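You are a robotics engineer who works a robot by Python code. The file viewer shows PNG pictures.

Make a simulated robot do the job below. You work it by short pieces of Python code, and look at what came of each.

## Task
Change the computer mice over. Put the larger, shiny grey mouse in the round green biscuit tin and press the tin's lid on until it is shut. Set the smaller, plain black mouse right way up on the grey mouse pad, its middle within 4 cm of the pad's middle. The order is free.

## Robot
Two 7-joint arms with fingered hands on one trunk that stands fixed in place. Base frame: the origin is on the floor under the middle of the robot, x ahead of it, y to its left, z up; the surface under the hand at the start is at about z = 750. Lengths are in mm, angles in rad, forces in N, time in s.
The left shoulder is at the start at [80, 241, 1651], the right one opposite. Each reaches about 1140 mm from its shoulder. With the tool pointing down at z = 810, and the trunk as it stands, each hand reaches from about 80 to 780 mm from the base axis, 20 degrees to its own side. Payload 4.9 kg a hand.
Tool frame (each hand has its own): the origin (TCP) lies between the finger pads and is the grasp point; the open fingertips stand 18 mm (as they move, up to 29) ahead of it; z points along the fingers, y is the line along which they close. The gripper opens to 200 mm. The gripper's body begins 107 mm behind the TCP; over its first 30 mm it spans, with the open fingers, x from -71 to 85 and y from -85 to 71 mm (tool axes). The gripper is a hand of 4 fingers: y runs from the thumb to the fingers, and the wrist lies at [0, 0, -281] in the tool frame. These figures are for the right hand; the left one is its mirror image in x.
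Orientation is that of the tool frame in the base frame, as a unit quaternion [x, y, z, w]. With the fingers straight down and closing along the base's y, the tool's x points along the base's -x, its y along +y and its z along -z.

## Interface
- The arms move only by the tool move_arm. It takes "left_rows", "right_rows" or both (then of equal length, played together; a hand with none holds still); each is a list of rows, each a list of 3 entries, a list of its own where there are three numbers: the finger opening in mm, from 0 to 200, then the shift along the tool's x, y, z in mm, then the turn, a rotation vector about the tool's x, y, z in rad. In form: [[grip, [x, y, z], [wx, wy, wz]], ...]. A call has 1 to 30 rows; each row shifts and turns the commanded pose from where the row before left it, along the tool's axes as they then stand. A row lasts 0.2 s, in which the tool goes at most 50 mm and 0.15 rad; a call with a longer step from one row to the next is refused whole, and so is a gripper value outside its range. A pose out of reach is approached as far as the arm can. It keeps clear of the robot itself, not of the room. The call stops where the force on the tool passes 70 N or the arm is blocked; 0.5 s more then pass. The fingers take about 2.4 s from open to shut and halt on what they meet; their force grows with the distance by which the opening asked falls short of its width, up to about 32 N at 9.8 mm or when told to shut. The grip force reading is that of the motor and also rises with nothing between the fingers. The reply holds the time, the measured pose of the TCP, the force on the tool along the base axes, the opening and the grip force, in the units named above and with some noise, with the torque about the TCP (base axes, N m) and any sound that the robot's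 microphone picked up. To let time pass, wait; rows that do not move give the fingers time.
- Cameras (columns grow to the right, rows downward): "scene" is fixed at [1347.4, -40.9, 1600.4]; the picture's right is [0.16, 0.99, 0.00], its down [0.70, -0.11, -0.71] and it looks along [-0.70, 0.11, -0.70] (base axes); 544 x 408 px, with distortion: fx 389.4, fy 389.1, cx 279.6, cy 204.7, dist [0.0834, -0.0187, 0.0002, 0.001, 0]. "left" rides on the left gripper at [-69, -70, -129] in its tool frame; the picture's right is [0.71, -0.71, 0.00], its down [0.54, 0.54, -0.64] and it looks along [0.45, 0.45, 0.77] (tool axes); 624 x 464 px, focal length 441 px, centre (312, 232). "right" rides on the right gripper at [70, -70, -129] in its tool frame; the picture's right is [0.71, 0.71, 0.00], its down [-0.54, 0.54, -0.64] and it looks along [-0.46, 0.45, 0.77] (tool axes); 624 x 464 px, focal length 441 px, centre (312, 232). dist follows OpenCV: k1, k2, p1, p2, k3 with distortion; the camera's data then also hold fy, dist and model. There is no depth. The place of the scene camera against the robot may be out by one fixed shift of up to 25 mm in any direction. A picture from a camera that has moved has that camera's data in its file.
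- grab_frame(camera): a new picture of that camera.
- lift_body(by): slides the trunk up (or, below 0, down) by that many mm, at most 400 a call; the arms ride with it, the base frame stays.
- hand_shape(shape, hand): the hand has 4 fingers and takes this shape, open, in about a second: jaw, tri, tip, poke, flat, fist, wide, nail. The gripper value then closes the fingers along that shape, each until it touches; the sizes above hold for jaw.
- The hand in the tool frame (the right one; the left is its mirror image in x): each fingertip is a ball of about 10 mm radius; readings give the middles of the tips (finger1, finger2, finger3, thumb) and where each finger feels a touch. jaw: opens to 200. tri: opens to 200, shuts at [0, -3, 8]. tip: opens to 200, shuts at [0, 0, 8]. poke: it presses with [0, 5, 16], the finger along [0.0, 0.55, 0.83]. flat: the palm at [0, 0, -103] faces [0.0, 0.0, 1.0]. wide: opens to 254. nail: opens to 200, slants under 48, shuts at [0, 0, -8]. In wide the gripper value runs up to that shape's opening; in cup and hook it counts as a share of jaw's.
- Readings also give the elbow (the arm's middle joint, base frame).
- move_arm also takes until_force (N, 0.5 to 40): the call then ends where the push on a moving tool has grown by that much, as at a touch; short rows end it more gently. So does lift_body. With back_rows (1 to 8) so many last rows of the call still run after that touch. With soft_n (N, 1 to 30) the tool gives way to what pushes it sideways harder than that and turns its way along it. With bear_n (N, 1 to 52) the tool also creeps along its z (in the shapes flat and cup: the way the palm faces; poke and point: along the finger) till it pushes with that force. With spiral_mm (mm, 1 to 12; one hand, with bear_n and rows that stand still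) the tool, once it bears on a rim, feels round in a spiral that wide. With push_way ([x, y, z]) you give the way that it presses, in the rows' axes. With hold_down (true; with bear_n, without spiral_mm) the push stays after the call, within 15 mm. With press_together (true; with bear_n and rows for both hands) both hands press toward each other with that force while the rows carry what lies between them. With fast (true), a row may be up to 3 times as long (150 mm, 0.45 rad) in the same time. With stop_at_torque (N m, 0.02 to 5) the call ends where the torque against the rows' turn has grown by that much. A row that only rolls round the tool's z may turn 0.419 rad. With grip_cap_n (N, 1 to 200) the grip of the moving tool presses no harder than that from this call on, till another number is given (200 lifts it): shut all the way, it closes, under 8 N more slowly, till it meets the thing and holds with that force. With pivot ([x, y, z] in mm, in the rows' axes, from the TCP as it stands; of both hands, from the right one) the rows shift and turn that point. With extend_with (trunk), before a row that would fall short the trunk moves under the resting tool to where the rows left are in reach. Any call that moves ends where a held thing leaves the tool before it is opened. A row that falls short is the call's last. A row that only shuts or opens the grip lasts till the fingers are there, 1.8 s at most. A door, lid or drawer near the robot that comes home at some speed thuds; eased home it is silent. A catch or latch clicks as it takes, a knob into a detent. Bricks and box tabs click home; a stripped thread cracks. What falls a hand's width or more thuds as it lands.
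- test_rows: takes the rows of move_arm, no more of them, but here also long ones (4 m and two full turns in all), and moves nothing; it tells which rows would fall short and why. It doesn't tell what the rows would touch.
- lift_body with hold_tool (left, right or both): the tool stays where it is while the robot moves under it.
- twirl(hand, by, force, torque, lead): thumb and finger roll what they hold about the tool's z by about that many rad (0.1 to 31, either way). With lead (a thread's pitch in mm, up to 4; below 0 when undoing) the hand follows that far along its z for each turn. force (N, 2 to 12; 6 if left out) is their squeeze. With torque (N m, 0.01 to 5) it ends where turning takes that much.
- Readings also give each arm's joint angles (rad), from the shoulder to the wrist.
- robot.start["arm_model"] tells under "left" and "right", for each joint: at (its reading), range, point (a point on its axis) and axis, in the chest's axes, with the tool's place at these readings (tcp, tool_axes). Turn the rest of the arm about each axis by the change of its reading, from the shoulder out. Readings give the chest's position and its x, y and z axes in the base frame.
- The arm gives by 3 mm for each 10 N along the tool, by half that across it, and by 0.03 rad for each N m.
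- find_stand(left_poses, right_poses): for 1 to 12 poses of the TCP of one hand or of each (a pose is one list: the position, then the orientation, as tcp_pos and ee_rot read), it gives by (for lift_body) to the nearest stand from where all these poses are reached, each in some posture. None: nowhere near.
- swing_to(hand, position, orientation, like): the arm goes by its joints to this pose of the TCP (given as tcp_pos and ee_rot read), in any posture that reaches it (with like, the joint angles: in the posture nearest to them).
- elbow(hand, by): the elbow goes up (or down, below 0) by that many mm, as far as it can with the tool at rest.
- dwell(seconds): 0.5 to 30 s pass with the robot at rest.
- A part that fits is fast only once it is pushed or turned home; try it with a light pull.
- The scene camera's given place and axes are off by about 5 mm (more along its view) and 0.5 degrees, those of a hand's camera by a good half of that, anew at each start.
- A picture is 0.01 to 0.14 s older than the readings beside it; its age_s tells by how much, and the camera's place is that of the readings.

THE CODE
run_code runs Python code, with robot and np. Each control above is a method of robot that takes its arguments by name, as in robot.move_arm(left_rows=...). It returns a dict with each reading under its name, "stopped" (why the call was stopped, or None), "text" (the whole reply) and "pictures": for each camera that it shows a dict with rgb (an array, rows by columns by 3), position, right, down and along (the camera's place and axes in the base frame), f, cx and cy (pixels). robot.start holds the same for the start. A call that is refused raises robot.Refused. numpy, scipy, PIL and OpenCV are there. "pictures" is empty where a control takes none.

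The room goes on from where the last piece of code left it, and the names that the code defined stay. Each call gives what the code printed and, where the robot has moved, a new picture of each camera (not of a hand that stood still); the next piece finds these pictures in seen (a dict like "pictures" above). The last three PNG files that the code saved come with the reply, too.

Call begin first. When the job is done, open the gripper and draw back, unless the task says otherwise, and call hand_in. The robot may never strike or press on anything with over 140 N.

Request:
begin()

```text
The code runs in /workdir/runs/start0.
t: 0.0
left_tcp_pos: [631.8, 595.2, 1082.4]
left_ee_rot: [0.0, 1.0, -0.001, 0.0]
left_contact_force: [0.0, -0.8, 0.1]
left_torque: [-0.01, 0.03, 0.0]
left_opening: 200.0
left_finger_force: 0.0
left_shape: jaw
left_fingertips: [[-109.9, 0.5, 8.0], [-0.1, 109.4, 8.1], [109.7, 0.2, 8.3], [0.1, -109.8, 8.6]]
left_joint angles: [-0.028, 0.67, 0.99, 1.405, -0.557, -1.778, 0.597]
left_elbow: [374.0, 268.3, 1314.0]
right_tcp_pos: [646.0, -392.4, 1058.6]
right_ee_rot: [0.0, 1.0, 0.0, 0.0]
right_contact_force: [-0.8, -0.2, -0.3]
right_torque: [0.03, 0.01, 0.04]
right_opening: 199.6
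right_finger_force: 0.1
right_shape: jaw
right_fingertips: [[109.0, -0.6, 8.0], [-0.2, 109.4, 7.7], [-109.0, 0.0, 8.2], [-0.4, -110.8, 8.2]]
right_joint angles: [0.469, 0.326, -0.262, 1.604, 0.089, -1.916, -1.759]
right_elbow: [247.2, -312.5, 1239.7]
trunk travel left (down, up): [-668.0, 172.0]
chest position: [6.7, 0.2, 1649.9]
chest axes: [[1.0, -0.0002, -0.0044], [0.0002, 1.0, -0.0003], [0.0044, 0.0003, 1.0]]
at 0 s; pictures: scene, right, left
```

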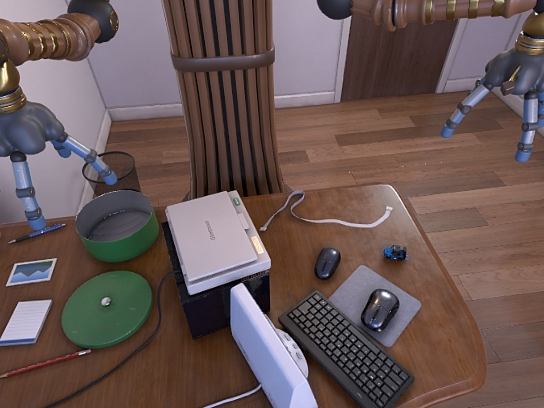

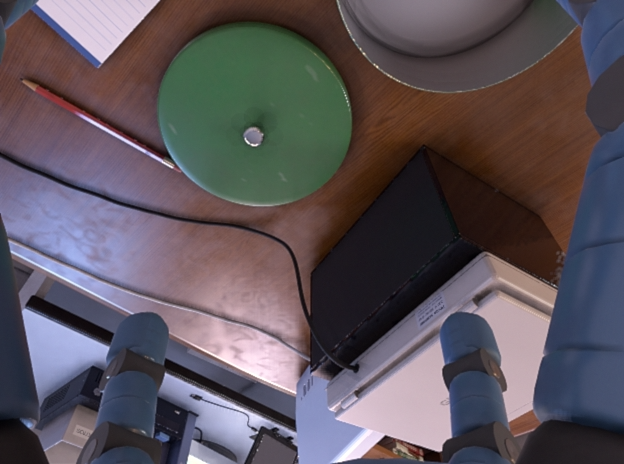

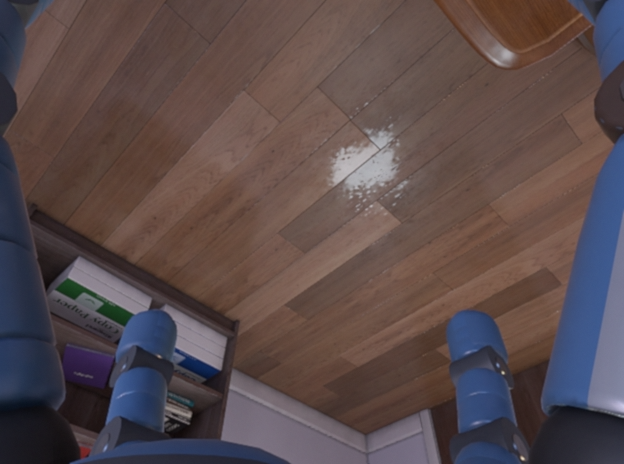

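```python
import numpy as np, cv2, time
from PIL import Image
from scipy.spatial.transform import Rotation as R
st=robot.start
print(st.keys())
for k,v in st['pictures'].items():
    print(k,{kk:vv for kk,vv in v.items() if kk!='rgb'})
print(st['arm_model'])
im=st['pictures']['scene']['rgb']
Image.fromarray(im).resize((1632,1224),Image.LANCZOS).save('scene.png')
```

```text
dict_keys(['stopped', 'text', 't', 'left_tcp_pos', 'left_ee_rot', 'left_contact_force', 'left_torque', 'left_opening', 'left_finger_force', 'left_shape', 'left_fingertips', 'left_joint angles', 'left_elbow', 'right_tcp_pos', 'right_ee_rot', 'right_contact_force', 'right_torque', 'right_opening', 'right_finger_force', 'right_shape', 'right_fingertips', 'right_joint angles', 'right_elbow', 'trunk travel left (down, up)', 'chest position', 'chest axes', 'pictures', 'arm_model'])
scene {'position': array([1347.4,  -40.9, 1600.4]), 'right': array([0.1578, 0.9875, 0.    ]), 'down': array([ 0.6959, -0.1112, -0.7095]), 'along': array([-0.7006,  0.1119, -0.7047]), 'f': 389.4, 'cx': 279.6, 'cy': 204.7, 'fy': 389.1, 'dist': array([ 0.0834, -0.0187,  0.0002,  0.001 ,  0.    ]), 'model': 'radial', 'age_s': 0.102}
right {'position': array([ 575.2, -461.7, 1187.9]), 'right': array([-7.059e-01,  7.083e-01,  3.000e-04]), 'down': array([0.5432, 0.541 , 0.6419]), 'along': array([ 0.4546,  0.4533, -0.7667]), 'f': 441.2, 'cx': 312.0, 'cy': 232.0, 'age_s': 0.084}
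left {'position': array([ 701. ,  526.2, 1209.1]), 'right': array([-0.7084, -0.7058,  0.0008]), 'down': array([-0.5406,  0.5433,  0.6423]), 'along': array([-0.4538,  0.4546, -0.7665]), 'f': 441.2, 'cx': 312.0, 'cy': 232.0, 'age_s': 0.084}
{'left': {'at': [-0.02793, 0.67038, 0.98943, 1.40499, -0.55676, -1.77779, 0.59708], 'range': [[-1.8675, 1.8675], [-1.15192, 2.16421], [-2.56563, 2.56563], [0.03491, 2.56563], [-2.86234, 2.86234], [-2.00713, 2.00713], [-3.00197, 3.00197]], 'point': [[72.3, 240.5, 110.8], [72.8, 240.5, 0.5], [156.6, 238.2, -104.2], [370.8, 266.9, -334.5], [465.7, 367.5, -341.0], [619.8, 594.6, -282.1], [620.3, 594.6, -352.1]], 'axis': [[-0.0044, -0.0003, 1.0], [-0.0279, -0.9996, -0.0004], [-0.6244, 0.0171, 0.7809], [0.637, -0.5674, 0.5218], [-0.5489, -0.8091, -0.2097], [0.8268, -0.5625, 0.006], [-0.0074, -0.0001, 1.0]], 'slides': [False, False, False, False, False, False, False], 'tcp': [621.8, 594.6, -562.8], 'tool_axes': [[-1.0, 0.0004, -0.0074], [0.0004, 1.0, 0.0001], [0.0074, 0.0001, -1.0]]}, 'right': {'at': [0.46914, 0.32638, -0.26232, 1.60431, 0.08919, -1.91567, -1.75999], 'range': [[-1.8675, 1.8675], [-1.15192, 2.16421], [-2.56563, 2.56563], [0.03491, 2.56563], [-2.86234, 2.86234], [-2.00713, 2.00713], [-3.00197, 3.00197]], 'point': [[72.3, -241.4, 110.7], [72.8, -241.4, 0.4], [111.7, -260.8, -126.5], [241.1, -313.6, -409.7], [376.1, -343.3, -402.8], [634.9, -393.1, -305.9], [635.4, -393.1, -375.9]], 'axis': [[0.0044, 0.0003, -1.0], [-0.4521, -0.892, -0.0022], [0.2901, -0.1447, -0.946], [-0.2179, -0.9725, 0.0819], [0.9216, -0.1775, 0.3451], [-0.1885, -0.9821, -0.0016], [0.0076, 0.0002, -1.0]], 'slides': [False, False, False, False, False, False, False], 'tcp': [637.0, -393.1, -586.6], 'tool_axes': [[-1.0, 0.0005, -0.0076], [0.0005, 1.0, 0.0002], [0.0076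, 0.0002, -1.0]]}}
at 0 s; pictures: scene.png
```

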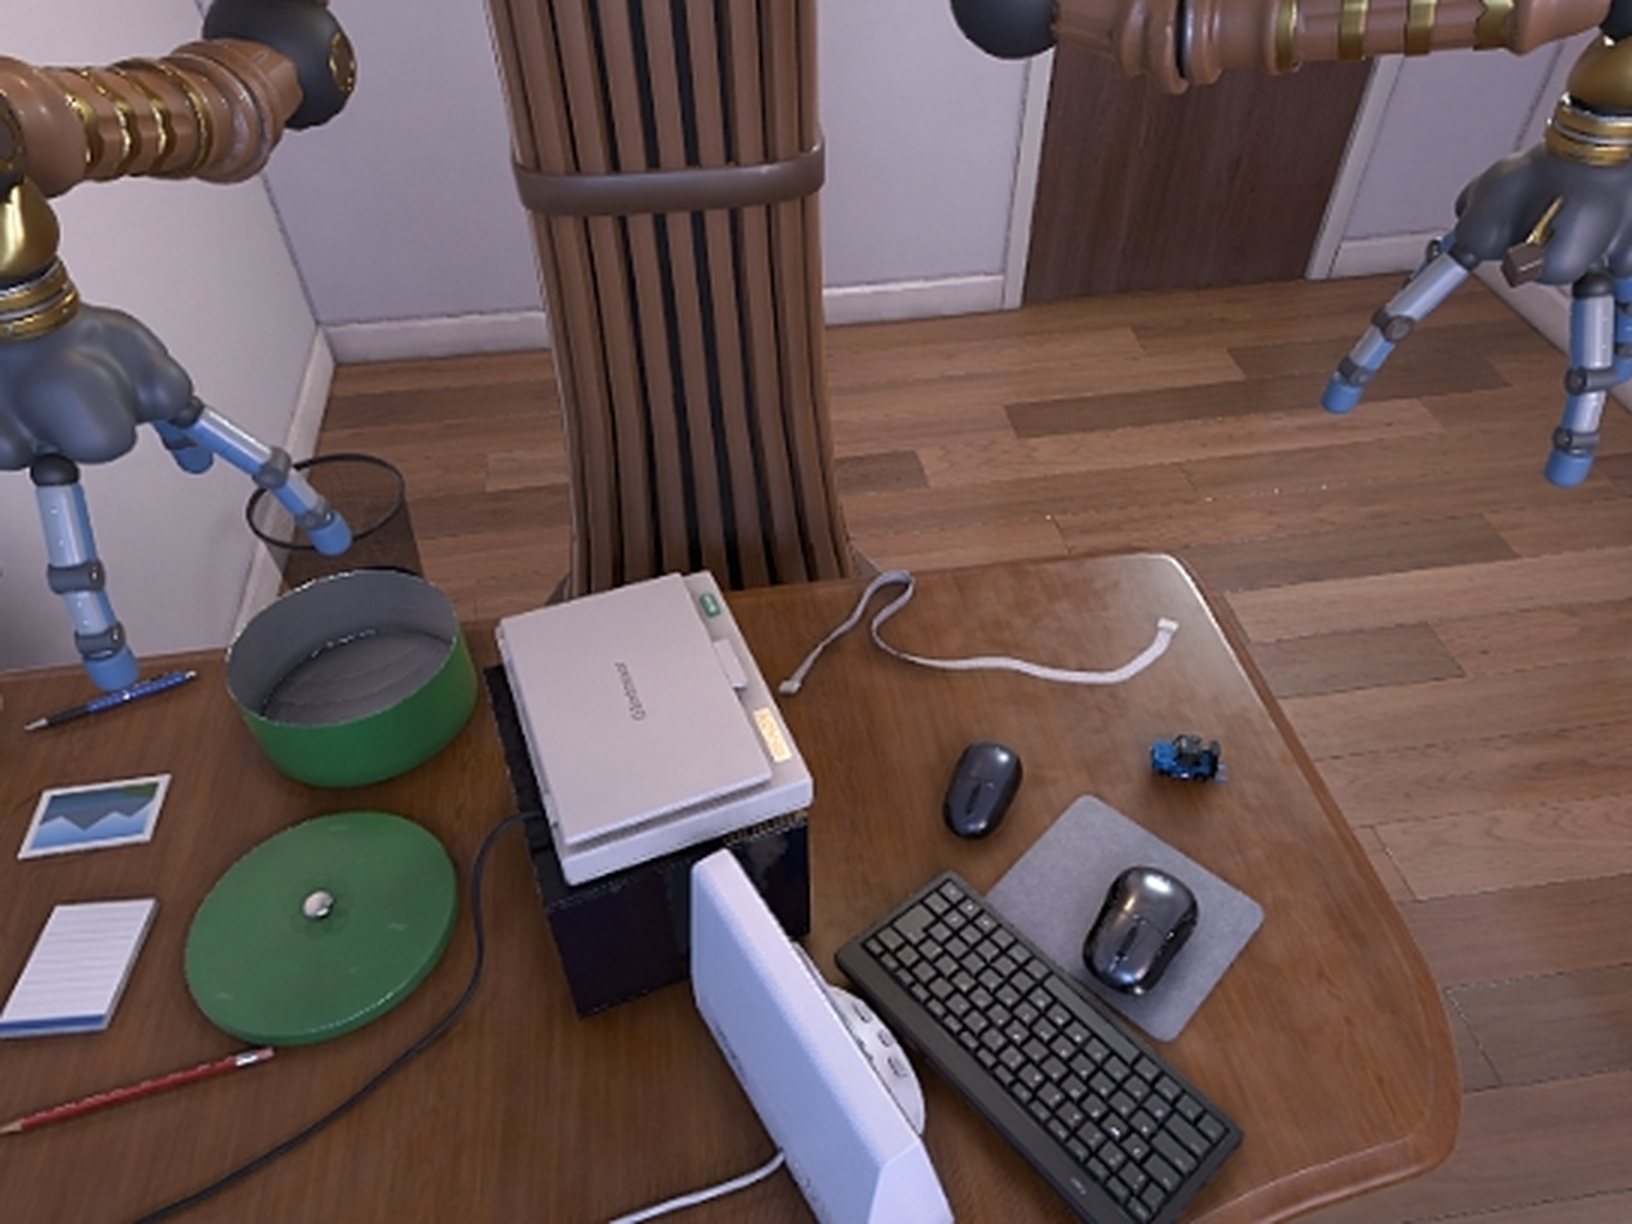

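```python
np.set_printoptions(precision=1,suppress=True)
def ray(p,u,v):
    if 'dist' in p:
        K=np.array([[p['f'],0,p['cx']],[0,p.get('fy',p['f']),p['cy']],[0,0,1.]])
        x,y=cv2.undistortPoints(np.array([[[u,v]]],float),K,np.array(p['dist']))[0,0]
    else:
        x=(u-p['cx'])/p['f'];y=(v-p['cy'])/p['f']
    d=x*np.array(p['right'])+y*np.array(p['down'])+np.array(p['along'])
    return np.array(p['position']),d/np.linalg.norm(d)
def onz(p,u,v,z=750):
    o,d=ray(p,u,v); return o+d*(z-o[2])/d[2]
def proj(p,P):
    P=np.atleast_2d(np.array(P,float))-np.array(p['position'])
    c=np.stack([P@p['right'],P@p['down'],P@p['along']],1)
    if 'dist' in p:
        K=np.array([[p['f'],0,p['cx']],[0,p.get('fy',p['f']),p['cy']],[0,0,1.]])
        return cv2.projectPoints(c,np.zeros(3),np.zeros(3),K,np.array(p['dist']))[0][:,0]
    return np.stack([p['cx']+p['f']*c[:,0]/c[:,2],p['cy']+p['f']*c[:,1]/c[:,2]],1)
def tri(*obs):
    A=np.zeros((3,3));b=np.zeros(3);rs=[]
    for p,u,v in obs:
        o,d=ray(p,u,v);M=np.eye(3)-np.outer(d,d);A+=M;b+=M@o;rs.append((o,M))
    X=np.linalg.solve(A,b)
    return X,np.array([np.linalg.norm(M@(X-o)) for o,M in rs])
def crop(p,box,name,s=4,gamma=1.0):
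    im=p['rgb'] if isinstance(p,dict) else p
    im=(255*(im/255.)**gamma).astype(np.uint8)
    x0,y0,x1,y1=box
    Image.fromarray(im[y0:y1,x0:x1]).resize(((x1-x0)*s,(y1-y0)*s),Image.LANCZOS).save(name)
S0=st['pictures']['scene'];R0=st['pictures']['right'];L0=st['pictures']['left']
def s3(u,v,z=750): return onz(S0,(u+.5)/3-.5,(v+.5)/3-.5,z)
print('grey',s3(1140,930,770),'black',s3(982,788,765))
print('pad',s3(1088,790),s3(1268,912),s3(1172,1045),s3(985,900))
print('knob',tri((S0,105.7,301.3),(R0,253,136)))
print('pencil tip',tri((S0,0,377),(R0,21,80)), 'eraser',tri((S0,90,351),(R0,178,168)))
print('notepad',tri((S0,35,343),(R0,98,68)))
print('tin',s3(345,645,840),s3(228,680,840),s3(455,610,840))
print('pc top', tri((S0,190,294),(R0,330,410)), tri((S0,166,208),(R0,487,254)))
print('mon',s3(725,850,1000),s3(725,850,950),s3(725,850,1050))
for u,v in [(0,675),(720,595),(1170,555),(1460,1080),(1420,1180)]: print('edge',s3(u,v))
```

```text
grey [906.2 268.4 770. ] black [750.1 181.3 765. ]
pad [755.9 277.9 750. ] [894.8 383.3 750. ] [989.5 266.4 750. ] [850.4 159.7 750. ]
knob (array([ 777. , -360.3,  773.7]), array([9.9, 9.9]))
pencil tip (array([ 908.4, -557.6,  743.5]), array([6.1, 6.1])) eraser (array([ 883. , -386.1,  745.3]), array([7.6, 7.6]))
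notepad (array([ 842.1, -508.7,  743.3]), array([7.2, 7.2]))
tin [ 559.2 -360.7  840. ] [ 586.6 -451.6  840. ] [ 528.9 -268.9  840. ]
pc top (array([ 894.4, -136.2,  939.5]), array([15.1, 15.1])) (array([ 647.3, -203.2,  933.4]), array([4.6, 4.6]))
mon [ 938.6  -45.9 1000. ] [904.6 -46.3 950. ] [ 972.7  -45.5 1050. ]
edge [ 455.6 -707.8  750. ]
edge [452.5 -25.4 750. ]
edge [467.1 461.2 750. ]
edge [1042.2  460.1  750. ]
edge [1101.6  396.8  750. ]
at 0 s; pictures: none, as the robot has not moved
```

```python
last=dict(st)
GR={'left':200,'right':200}
def upd(r):
    global last
    last.update({k:v for k,v in r.items() if k not in('pictures',)})
    return r
def pose(h): return np.array(last[h+'_tcp_pos'],float),R.from_quat(last[h+'_ee_rot'])
DOWN=R.from_quat([0,1,0,0])
def yaw(deg): return R.from_euler('z',deg,degrees=True)*DOWN
def show(r,h):
    print('t',r.get('t'),'stop',r.get('stopped'),'pos',r[h+'_tcp_pos'],'q',r[h+'_ee_rot'],'F',r[h+'_contact_force'],'T',r[h+'_torque'],'open',r[h+'_opening'],'ff',r[h+'_finger_force'])
def mkrows(p0,r0,p1,r1,g,step=35,astep=0.12):
    p1=np.array(p1,float)
    rv=(r0.inv()*r1).as_rotvec()
    n=max(1,int(np.ceil(max(np.linalg.norm(p1-p0)/step,np.linalg.norm(rv)/astep))))
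    rows=[];r=r0
    for i in range(n):
        rows.append([g,[float(x) for x in r.inv().apply((p1-p0)/n)],[float(x) for x in rv/n]])
        r=r*R.from_rotvec(rv/n)
    return rows
def goto(h,p1,r1=None,g=None,step=35,astep=0.12,quiet=False,**kw):
    p0,r0=pose(h)
    if r1 is None:r1=r0
    if g is not None: GR[h]=g
    rows=mkrows(p0,r0,p1,r1,GR[h],step,astep)
    for i in range(0,len(rows),30):
        r=upd(robot.move_arm(**{h+'_rows':rows[i:i+30]},**kw))
        if r['stopped']:break
    if not quiet: show(r,h)
    return r
def test(h,p1,r1=None):
    p0,r0=pose(h)
    if r1 is None:r1=r0
    rows=mkrows(p0,r0,p1,r1,GR[h],50,0.15)
    print(robot.test_rows(**{h+'_rows':rows[:30]})['text'])
def grip(h,g,n=1,**kw):
    GR[h]=g
    r=upd(robot.move_arm(**{h+'_rows':[[g,[0,0,0],[0,0,0]]]*n},**kw));show(r,h);return r
def P(p,r): return [float(x) for x in p]+[float(x) for x in r.as_quat()]
def snap(c):
    r=robot.grab_frame(camera=c); return r['pictures'][c]
print(s3(1160,868,770),s3(1118,992,760),s3(995,742,765),s3(968,836,755))
for ya in (0,-90,90,180):
  print(ya,robot.find_stand(left_poses=[P([906,268,765],yaw(ya))])['text'])
  print(ya,robot.find_stand(left_poses=[P([560,-360,770],yaw(ya))])['text'])
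for s in ('tri','tip','nail','jaw'):
    r=upd(robot.hand_shape(shape=s,hand='left'));print(s,r['left_fingertips'],r['left_opening'])
    r=grip('left',70);print(r['left_fingertips'])
    Image.fromarray(snap('scene')['rgb'][0:220,380:544]).resize((656,880),Image.LANCZOS).save(s+'.png')
Image.fromarray(np.hstack([np.array(Image.open(s+'.png')) for s in ('tri','tip','jaw')])).save('shapes.png')
```

```text
[854.5 304.  770. ] [948.5 237.6 760. ] [701.6 205.6 765. ] [790.6 159.6 755. ]
0 by: None
0 by: None
-90 by: None
-90 by: None
90 by: None
90 by: None
180 by: None
180 by: None
tri [[-109.9, 0.5, 8.0], [-0.1, 109.4, 8.1], [109.7, 0.2, 8.3], [0.1, -109.8, 8.6]] 200.0
t 4.1 stop None pos [631.5, 594.2, 1083.5] q [0.0, 1.0, -0.001, 0.0] F [0.0, -0.2, 0.4] T [-0.01, -0.03, -0.01] open 69.0 ff 0.1
[[-44.3, -0.2, 7.4], [0.4, 43.8, 8.3], [43.9, 0.2, 8.1], [0.1, -44.8, 8.2]]
tip [[-144.9, 0.0, -10.9], [0.2, 109.0, 8.5], [144.4, 0.0, -11.1], [-0.5, -109.1, 9.1]] 192.2
t 7.9 stop None pos [631.4, 594.2, 1083.3] q [0.0, 1.0, -0.001, 0.0] F [1.2, -0.5, -0.1] T [0.02, 0.01, -0.01] open 69.4 ff 0.1
[[-146.4, 0.5, -13.0], [-0.1, 44.3, 8.6], [146.4, 0.3, -12.4], [0.3, -45.2, 7.3]]
nail [[-145.2, 0.3, -11.4], [0.8, 108.8, 8.7], [146.4, 0.3, -12.4], [0.1, -109.1, 8.8]] 191.1
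t 12.0 stop None pos [631.5, 594.3, 1083.3] q [0.0, 1.0, -0.001, 0.0] F [0.6, 0.4, 0.2] T [0.03, 0.01, -0.05] open 69.8 ff 0.0
[[-137.6, 0.3, -6.0], [-0.4, 44.0, 6.7], [146.4, 0.3, -12.4], [-0.2, -44.5, 7.1]]
jaw [[-108.4, 0.2, 8.4], [0.5, 109.2, 9.2], [111.7, 0.5, 8.2], [0.1, -109.3, 8.9]] 192.5
t 15.5 stop None pos [631.5, 594.2, 1083.3] q [0.0, 1.0, -0.001, 0.0] F [-0.1, 0.6, 0.3] T [0.02, 0.01, 0.04] open 70.0 ff 0.1
[[-44.2, -0.4, 7.9], [-0.4, 43.9, 8.4], [43.5, 0.9, 7.3], [0.3, -44.7, 8.3]]
at 16 s; pictures: scene, left, nail.png, jaw.png, shapes.png
```

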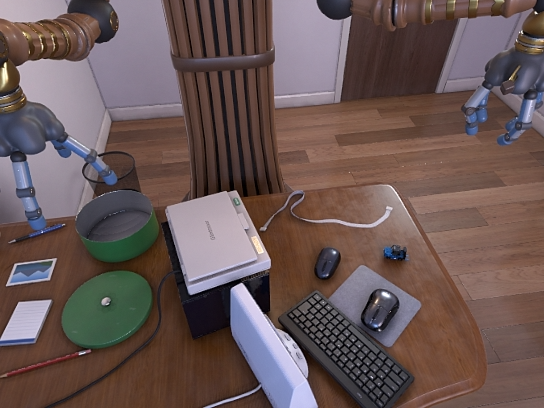

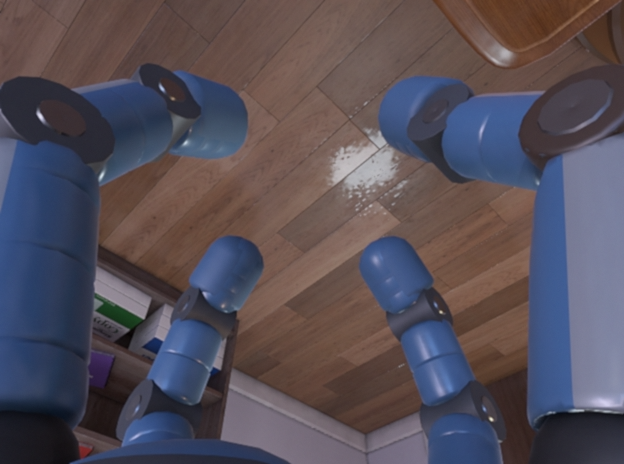

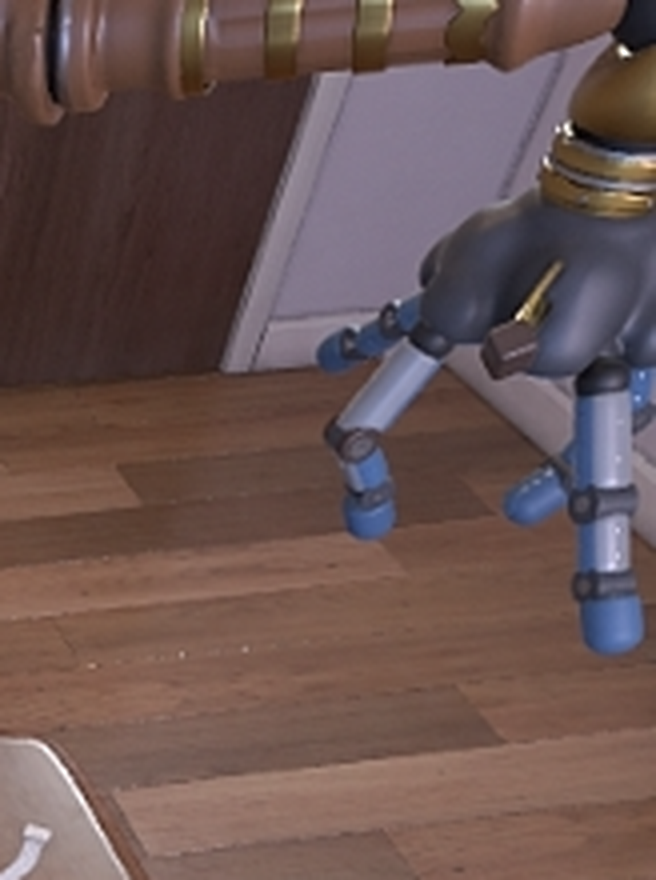

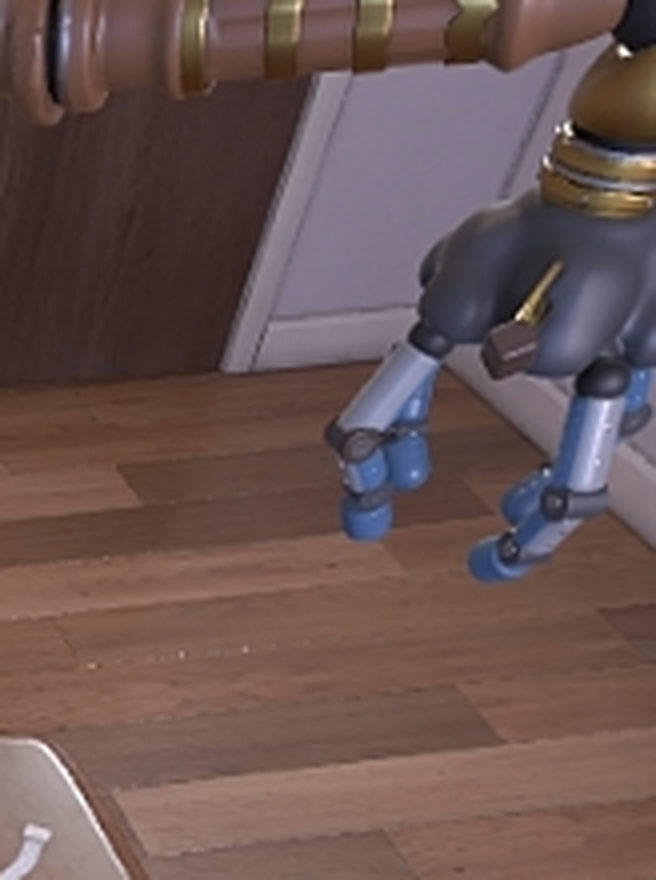

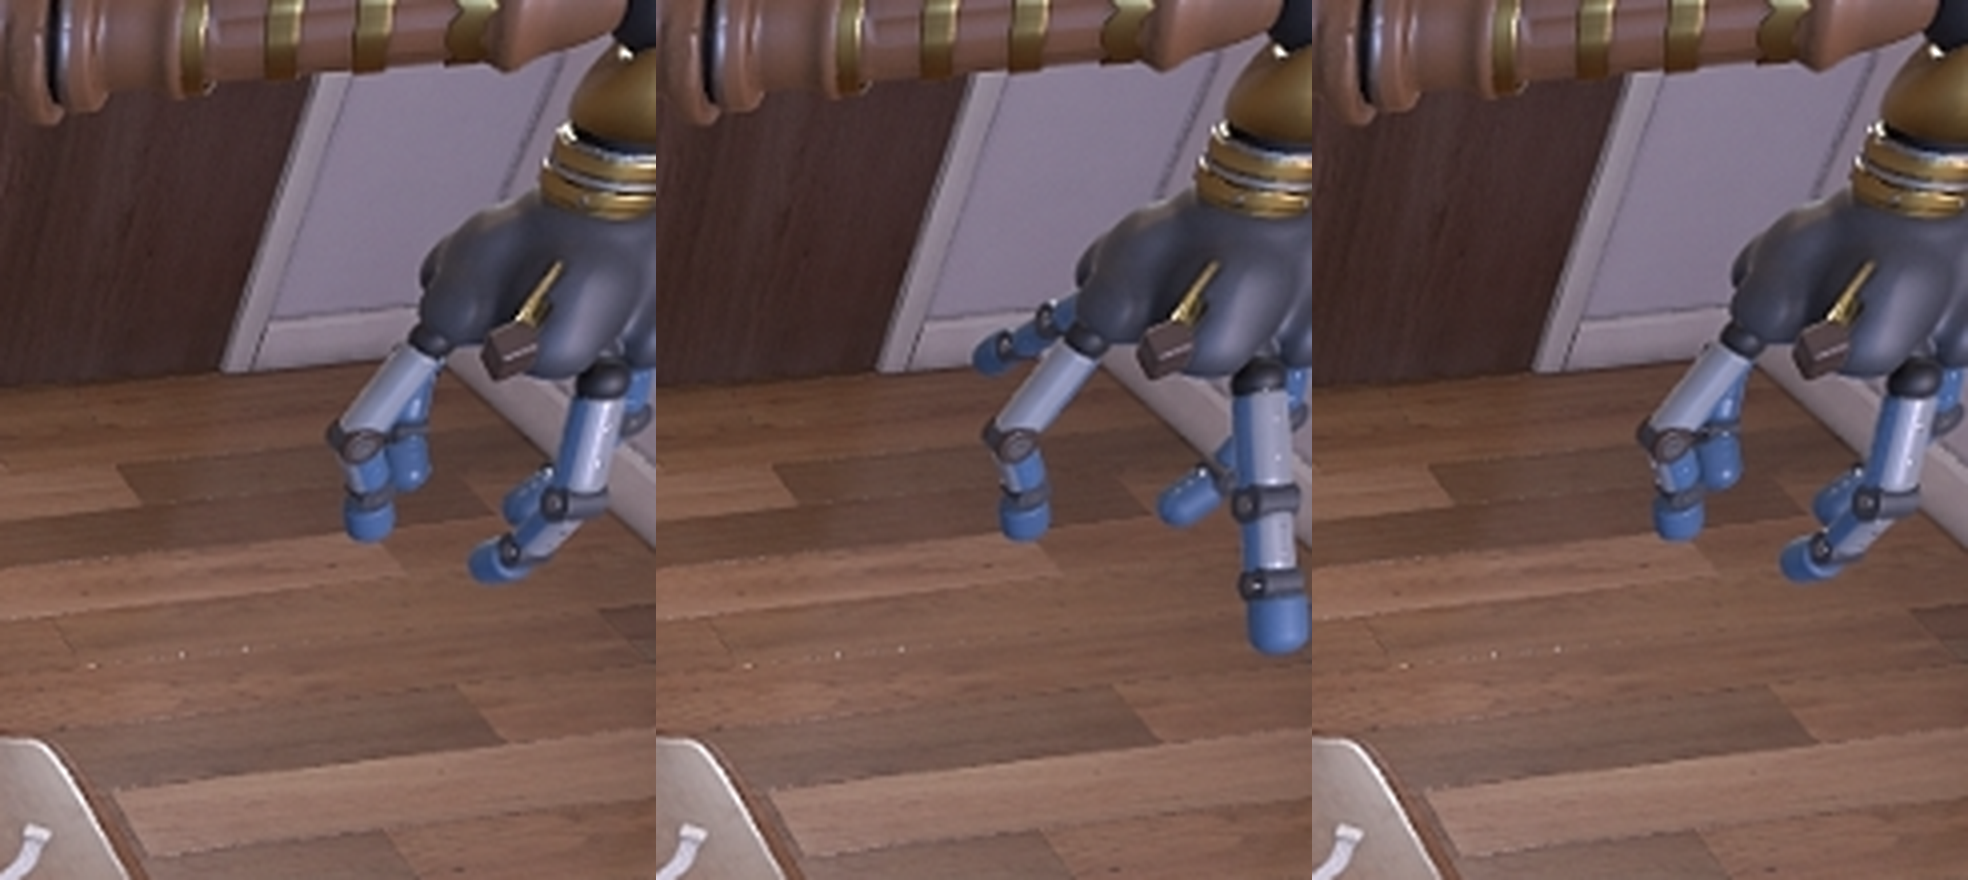

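```python
from scipy.optimize import least_squares
AM=st['arm_model']
def fk(h,q,chest_z=1650,full=False):
    m=AM[h];Rm=np.eye(3);t=np.zeros(3);pts=[]
    for i in range(7):
        a=np.array(m['axis'][i]);a=a/np.linalg.norm(a);p=np.array(m['point'][i])
        pts.append(Rm@p+t)
        Ri=R.from_rotvec(a*(q[i]-m['at'][i])).as_matrix()
        t=Rm@(p-Ri@p)+t;Rm=Rm@Ri
    tcp=Rm@np.array(m['tcp'])+t
    ax=Rm@np.array(m['tool_axes']).T
    C=np.array(st['chest axes']).T;c=np.array([6.7,0.2,chest_z])
    if full: return [C@p+c for p in pts]+[C@tcp+c]
    return C@tcp+c,R.from_matrix(C@ax)
print(fk('left',last['left_joint angles'])[0],last['left_tcp_pos'])
def ik(h,p,r,cz,q0=None,tries=6):
    rng=np.array(AM[h]['range']);best=None
    for k in range(tries):
        q=np.array(q0 if q0 is not None else AM[h]['at']) if k==0 else np.random.uniform(rng[:,0],rng[:,1])*0.8+0.01
        q=np.clip(q,rng[:,0]+.03,rng[:,1]-.03)
        def f(q):
            pp,rr=fk(h,q,cz);return np.r_[pp-p,300*(rr.inv()*r).as_rotvec()]
        s=least_squares(f,q,bounds=(rng[:,0]+.02,rng[:,1]-.02),max_nfev=40)
        if best is None or s.cost<best.cost:best=s
        if s.cost<0.1:break
    return np.round(best.x,2).tolist(),round(float(np.sqrt(2*best.cost)),1)
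for cz in (1650,1450,1300,1200,1100):
    print(cz,ik('left',np.array([906,268,765.]),yaw(-35),cz,tries=2),ik('left',np.array([560,-360,770.]),yaw(-60),cz,tries=2))
for p in ([750,180,765],[800,268,765],[850,268,765],[880,268,765],[560,-100,770],[560,-200,770],[560,-300,770]):
    print(p,robot.find_stand(left_poses=[P(p,yaw(-35))])['text'])
```

```text
[ 625.7  593.3 1085. ] [631.5, 594.2, 1083.3]
1650 ([-0.05, 0.83, 0.78, 0.19, -0.65, -0.75, 0.83], 133.2) ([-0.96, 0.8, 0.59, 0.19, -0.49, -0.8, 1.35], 92.1)
1450 ([0.08, 1.02, -0.42, 0.19, -2.76, 1.1, -2.17], 43.7) ([1.85, -1.05, -1.57, 0.71, 1.93, 1.13, -2.1], 25.0)
1300 ([0.13, 1.27, -1.61, 0.19, -1.59, 1.27, -2.11], 0.9) ([-0.45, 1.1, -1.3, 0.91, -2.1, 1.48, -1.29], 0.0)
1200 ([-0.25, 1.53, 2.07, 0.65, 1.19, 1.25, -2.53], 0.0) ([-1.09, 0.9, 0.4, 1.05, -0.33, -1.89, 1.25], 4.9)
1100 ([-0.24, 1.25, 0.85, 0.77, 2.33, 1.78, -2.5], 0.0) ([-1.25, 1.08, 0.73, 1.13, 2.45, 1.98, -2.09], 0.0)
[750, 180, 765] by: -500.0
[800, 268, 765] by: -600.0
[850, 268, 765] by: -500.0
[880, 268, 765] by: -500.0
[560, -100, 770] by: -300.0
[560, -200, 770] by: -400.0
[560, -300, 770] by: -600.0
at 16 s; pictures: scene
```

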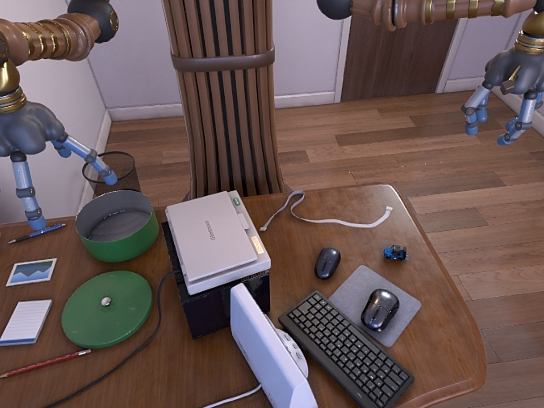

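```python
grip('left',200)
r=upd(robot.lift_body(by=-200,hold_tool='both'));print(r['text'])
test('left',[620,230,1020],yaw(-125))
```

```text
t 17.4 stop None pos [631.4, 594.3, 1083.3] q [0.0, 1.0, -0.001, 0.0] F [1.0, 0.2, -0.4] T [-0.01, 0.0, -0.01] open 199.3 ff 0.0
t: 18.8
left_tcp_pos: [629.5, 594.3, 1083.4]
left_ee_rot: [0.0, 1.0, -0.001, 0.0]
left_contact_force: [-0.3, 0.4, 1.3]
left_torque: [0.02, -0.02, -0.03]
left_opening: 199.3
left_finger_force: 0.2
left_shape: jaw
left_fingertips: [[-110.1, 0.1, 7.7], [0.0, 108.9, 8.4], [110.2, 0.1, 7.5], [-0.5, -109.8, 7.3]]
left_joint angles: [-0.03, 0.695, 0.972, 1.468, -0.581, -1.854, 0.574]
left_elbow: [387.7, 266.4, 1284.5]
right_tcp_pos: [645.6, -392.3, 1058.7]
right_ee_rot: [0.001, 1.0, 0.0, 0.0]
right_contact_force: [0.1, -0.1, -0.5]
right_torque: [0.02, -0.01, -0.01]
right_opening: 199.6
right_finger_force: 0.0
right_shape: jaw
right_fingertips: [[109.0, -0.6, 8.0], [-0.2, 109.4, 7.7], [-109.0, 0.0, 8.2], [-0.4, -110.8, 8.2]]
right_joint angles: [0.469, 0.351, -0.262, 1.663, 0.098, -1.998, -1.752]
right_elbow: [254.6, -318.7, 1205.6]
right hand out of reach, approached as far as the arm can: row 1
trunk travel left (down, up): [-631.0, 209.0]
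chest position: [7.6, 1.0, 1613.2]
chest axes: [[1.0, 0.0, -0.0043], [0.0, 1.0, -0.0003], [0.0043, 0.0003, 1.0]]
every row is in reach
left fingertips at the last pose, as now bent (base frame): [[557.0, 141.0, 1011.0], [710.0, 168.0, 1011.0], [684.0, 321.0, 1011.0], [530.0, 294.0, 1011.0]]
at 19 s; pictures: scene, left
```

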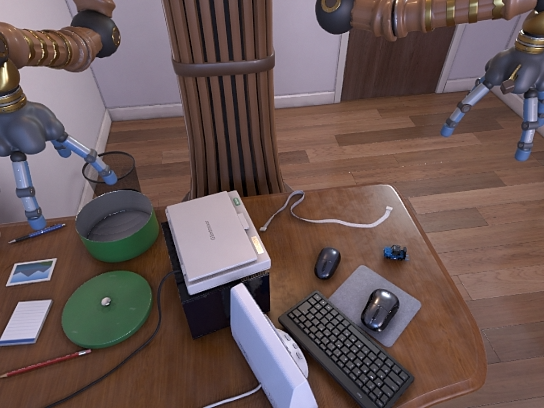

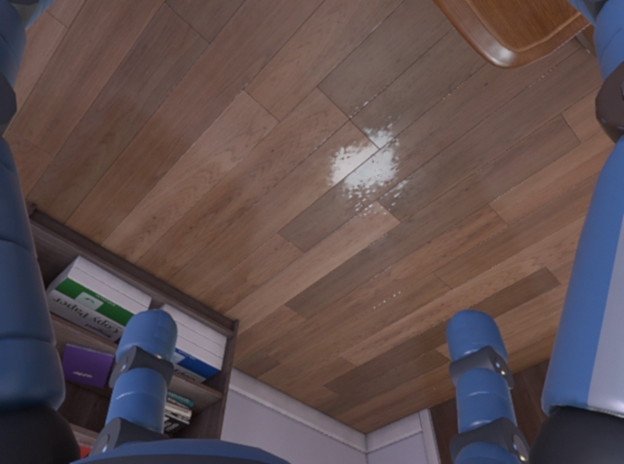

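```python
r=goto('left',[640,230,1000],yaw(-125));print(r['left_joint angles'],r['left_elbow'],r['chest position'])
L1=snap('left')
crop(L1,(0,0,624,464),'L1.png',2)
```

```text
t 23.5 stop None pos [640.7, 230.8, 998.0] q [0.886, 0.464, -0.001, -0.003] F [0.6, 0.2, 0.1] T [0.03, 0.01, 0.02] open 199.3 ff 0.1
[-0.438, 0.283, 0.52, 1.637, -0.152, -1.883, -0.719] [234.5, 191.1, 1194.2] [7.1, -2.0, 1613.3]
at 24 s; pictures: scene, left, L1.png
```

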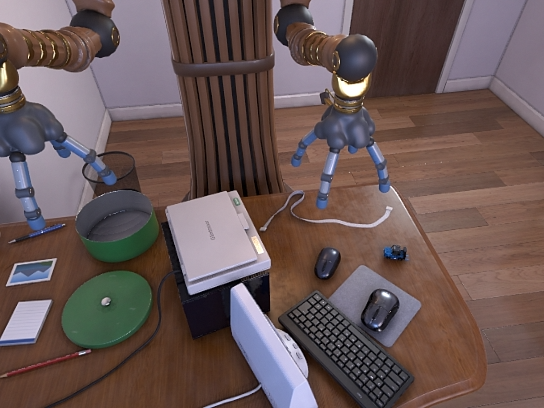

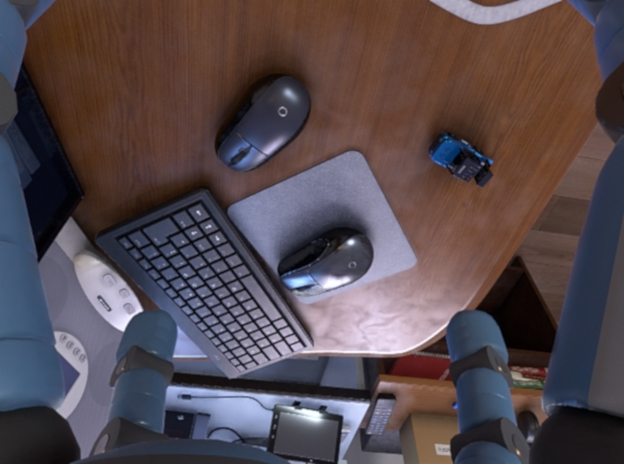

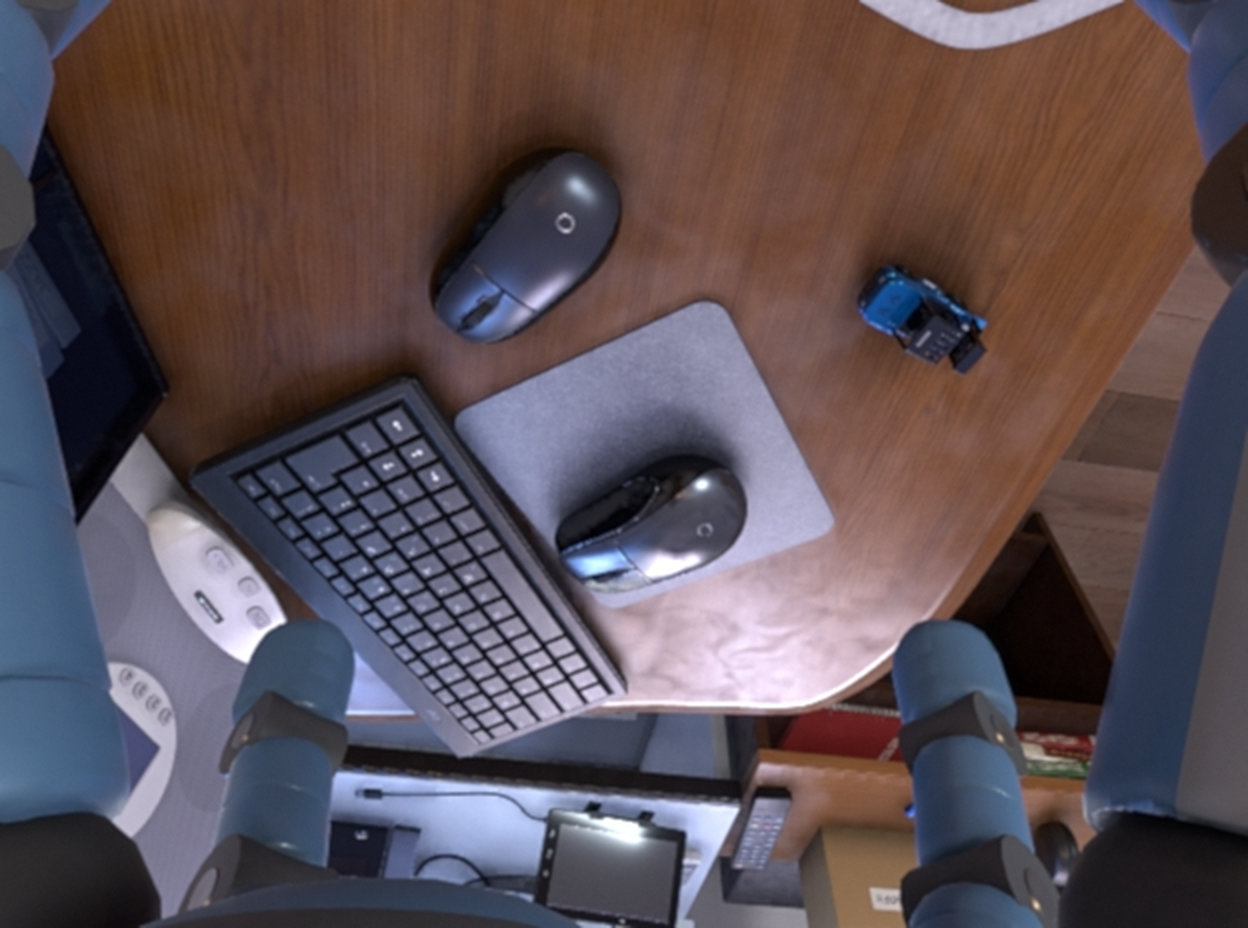

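```python
r=goto('left',[770,330,960],yaw(-170));print(r['left_joint angles'],r['left_elbow'],r['chest position'])
L2=snap('left')
crop(L2,(0,0,624,464),'L2.png',2)
test('right',[470,-470,1040],yaw(0))
r=goto('right',[480,-480,1030],yaw(0));print(r['right_joint angles'],r['right_elbow'],r['chest position'])
R1=snap('right')
crop(R1,(0,0,624,464),'R1.png',2)
```

```text
t 26.1 stop None pos [770.8, 328.5, 961.6] q [0.996, 0.086, -0.001, 0.001] F [0.4, 1.1, -0.3] T [0.03, -0.03, -0.03] open 199.3 ff 0.2
[-0.084, 0.593, 0.391, 1.065, -0.211, -1.62, -1.656] [361.9, 232.9, 1267.0] [7.6, -1.1, 1612.7]
every row is in reach
right fingertips at the last pose, as now bent (base frame): [[360.0, -470.0, 1033.0], [469.0, -361.0, 1033.0], [578.0, -470.0, 1033.0], [469.0, -580.0, 1033.0]]
t 28.3 stop None pos [480.5, -479.2, 1028.8] q [0.0, 1.0, 0.0, 0.0] F [0.5, 0.1, 0.5] T [0.04, 0.01, 0.0] open 199.6 ff 0.0
[1.431, 0.115, -0.955, 1.953, 0.106, -2.016, -2.004] [124.2, -311.1, 1169.6] [6.3, 1.0, 1612.4]
at 28 s; pictures: scene, right, left, L2.png, R1.png
```

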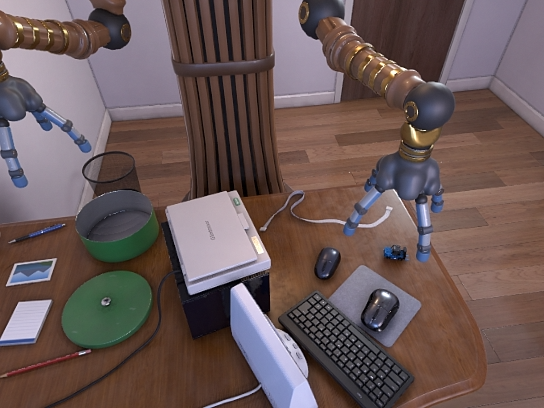

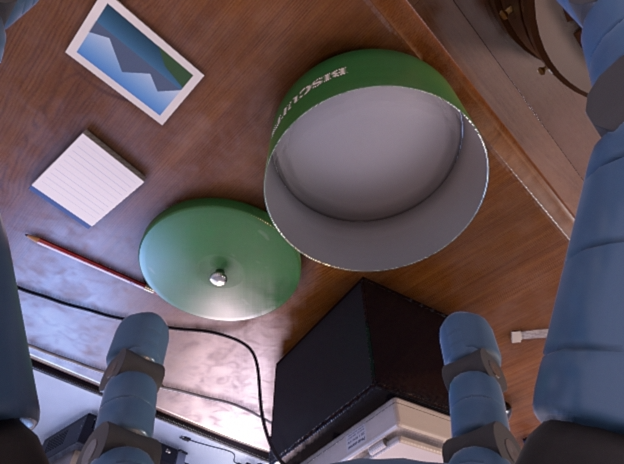

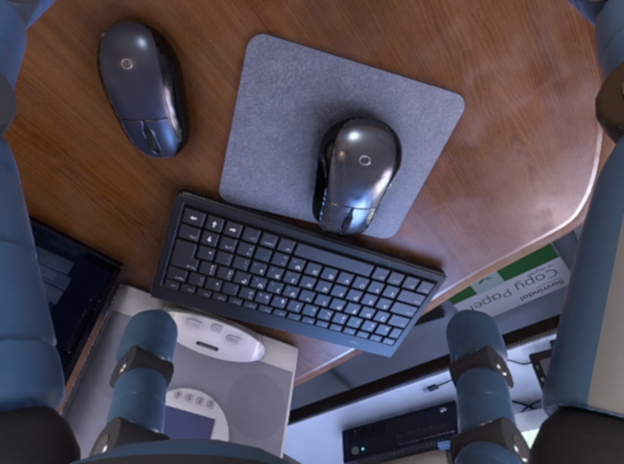

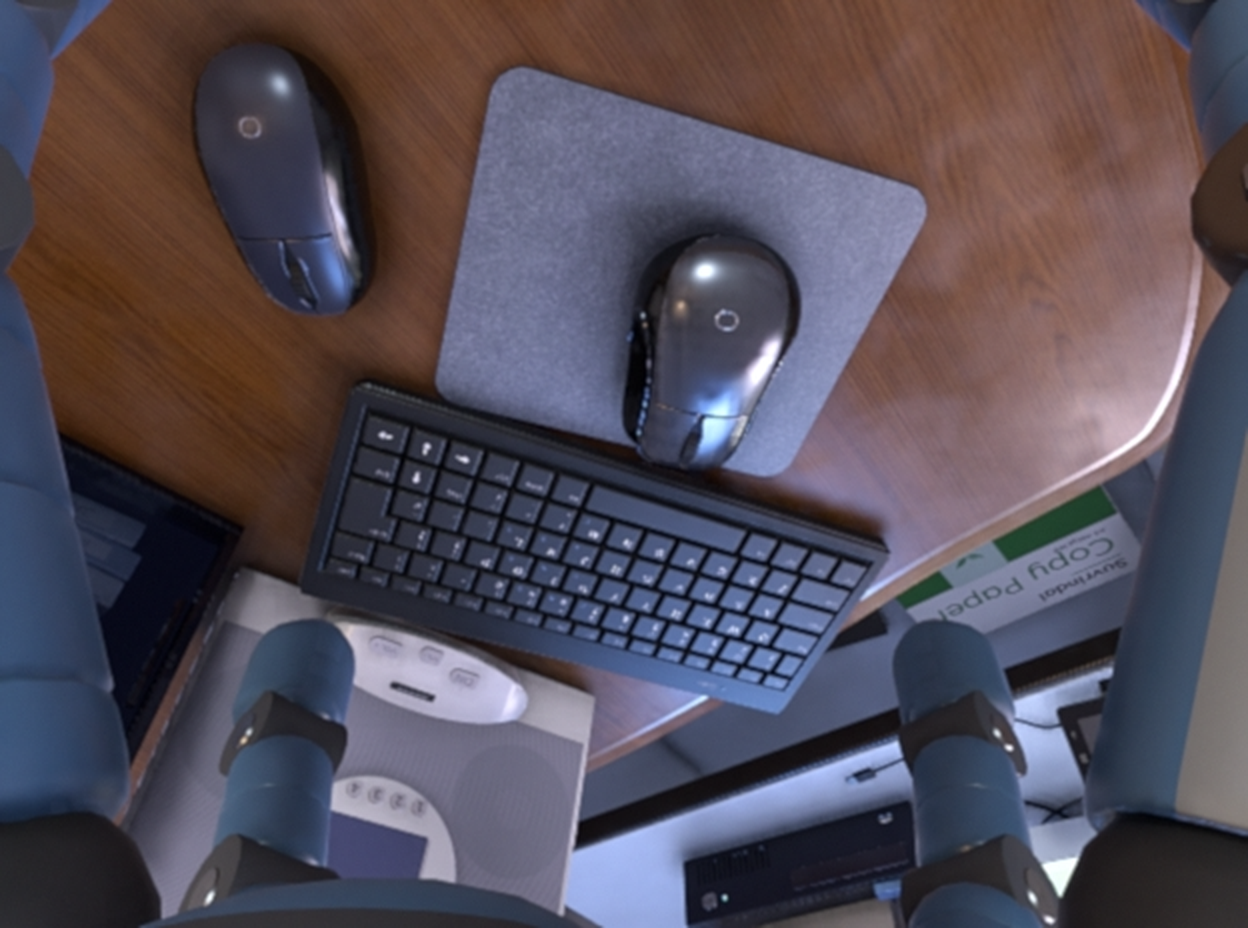

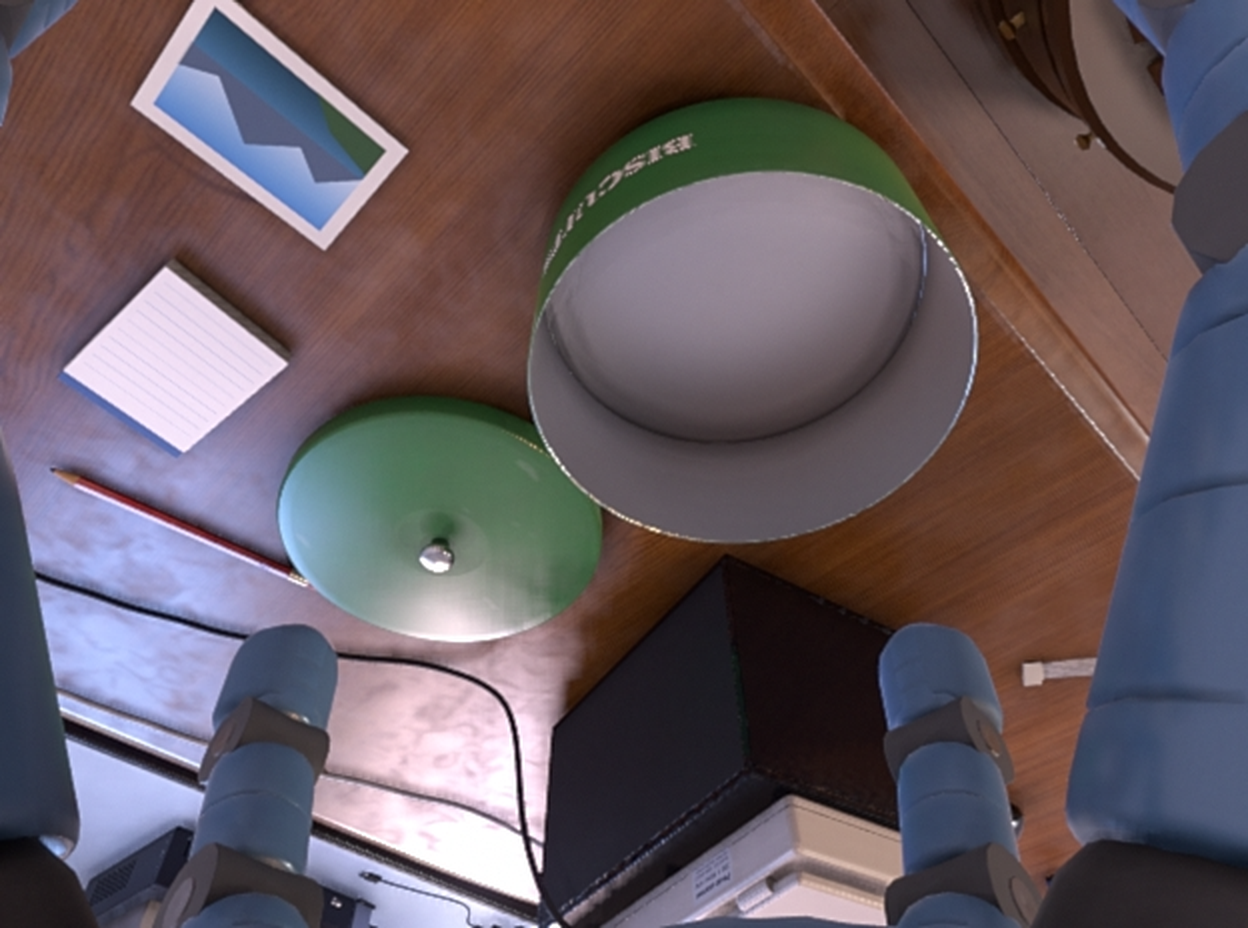

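```python
def o2(p,u,v): return (p,(u+.5)/2-.5,(v+.5)/2-.5)
print('logo grey',tri(o2(L1,704,529),o2(L2,727,320)))
print('logo black',tri(o2(L1,565,223),o2(L2,250,126)))
print('wheel black',tri(o2(L1,482,313),o2(L2,299,281)))
print('wheel grey',tri(o2(L1,602,577),o2(L2,692,447)))
print('seam black',tri(o2(L1,503,289),o2(L2,281,240)))
print('seam grey',tri(o2(L1,636,569),o2(L2,702,416)))
pc=[tri(o2(L1,*a),o2(L2,*b)) for a,b in [((714,301),(508,70)),((833,524),(924,198)),((612,606),(776,475)),((455,420),(438,391))]]
print('pad',pc,np.mean([p[0] for p in pc],0))
print('kb',tri(o2(L1,411,377),o2(L2,360,384)),tri(o2(L1,627,690),o2(L2,888,549)),tri(o2(L1,463,757),o2(L2,779,712)),tri(o2(L1,192,477),o2(L2,300,587)))
print('box corner',tri(o2(L1,167,390),o2(L2,242,527)))
print('knob',tri((R0,253.5,136.5),o2(R1,436,556)))
print('pencil',tri((R0,21,80),o2(R1,52,470)),tri((R0,179,169),o2(R1,307,582)))
print('box bottom',tri((R0,424,146),o2(R1,726,556)),'box top',tri((R0,460,236),o2(R1,750,767)),'laptop',tri((R0,487,253),o2(R1,792,796)))
rim1=[(529,370),(545,300),(600,232),(680,184),(770,171),(860,187),(930,230),(970,290),(975,350),(950,425),(890,492),(810,531),(730,542),(650,528),(590,494),(545,440)]
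rim0=[(338,5),(352,40),(380,70),(420,89),(460,92),(500,82),(540,61),(572,33)]
def circ(pts):
    pts=np.array(pts)[:,:2];A=np.c_[2*pts,np.ones(len(pts))];s=np.linalg.lstsq(A,(pts**2).sum(1),rcond=None)[0]
    r=np.sqrt(s[2]+s[0]**2+s[1]**2);return s[:2],round(r,1),round(np.std(np.linalg.norm(pts-s[:2],axis=1)),2)
for z in (820,830,840,850,860):
    print(z,circ([onz(*o2(R1,*a),z) for a in rim1]),circ([onz(R0,*a,z) for a in rim0]))
print('floor',circ([onz(*o2(R1,*a),752) for a in [(548,320),(580,378),(640,425),(720,441),(800,428),(870,385),(915,310),(922,240)]]))
```

```text
logo grey (array([856.8, 313.9, 790.3]), array([0.3, 0.3]))
logo black (array([701. , 218.4, 785.1]), array([0., 0.]))
wheel black (array([749.9, 187.5, 785.2]), array([0.9, 0.9]))
wheel grey (array([905.4, 267.1, 787.1]), array([0.1, 0.1]))
seam black (array([734.7, 196. , 787.3]), array([0.3, 0.3]))
seam grey (array([887.4, 282.9, 795.6]), array([0.2, 0.2]))
pad [(array([742.4, 294.2, 754.1]), array([0.4, 0.4])), (array([873.3, 397.7, 754.9]), array([0.7, 0.7])), (array([962.2, 281.5, 759.2]), array([1.4, 1.4])), (array([832. , 177. , 756.7]), array([0.4, 0.4]))] [852.5 287.6 756.2]
kb (array([806.4, 153.9, 760.9]), array([0.3, 0.3])) (array([1038.1,  305.4,  764. ]), array([0.2, 0.2])) (array([1104.7,  201. ,  785.2]), array([0.4, 0.4])) (array([871.8,  48.7, 782. ]), array([0.6, 0.6]))
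box corner (array([837.5,  31.9, 756.6]), array([0.7, 0.7]))
knob (array([ 769.5, -352.6,  779.4]), array([0.2, 0.2]))
pencil (array([ 896.1, -549. ,  754.9]), array([0.5, 0.5])) (array([ 877.7, -381.7,  750.1]), array([3.3, 3.3]))
box bottom (array([ 657.1, -207.5,  757.8]), array([0.3, 0.3])) box top (array([ 656.5, -209.6,  911.1]), array([0.9, 0.9])) laptop (array([ 647.8, -188.6,  922.4]), array([0.8, 0.8]))
820 (array([ 536.7, -339.1]), np.float64(102.7), np.float64(0.5)) (array([ 526. , -345.1]), np.float64(104.2), np.float64(0.33))
830 (array([ 533. , -345.3]), np.float64(99.7), np.float64(0.49)) (array([ 527.4, -348.3]), np.float64(101.4), np.float64(0.32))
840 (array([ 529.3, -351.4]), np.float64(96.7), np.float64(0.47)) (array([ 528.7, -351.5]), np.float64(98.5), np.float64(0.32))
850 (array([ 525.6, -357.6]), np.float64(93.6), np.float64(0.46)) (array([ 530. , -354.6]), np.float64(95.7), np.float64(0.31))
860 (array([ 521.9, -363.7]), np.float64(90.6), np.float64(0.44)) (array([ 531.4, -357.8]), np.float64(92.9), np.float64(0.3))
floor (array([ 531.4, -346.4]), np.float64(97.0), np.float64(0.91))
at 28 s; pictures: none, as the robot has not moved
```

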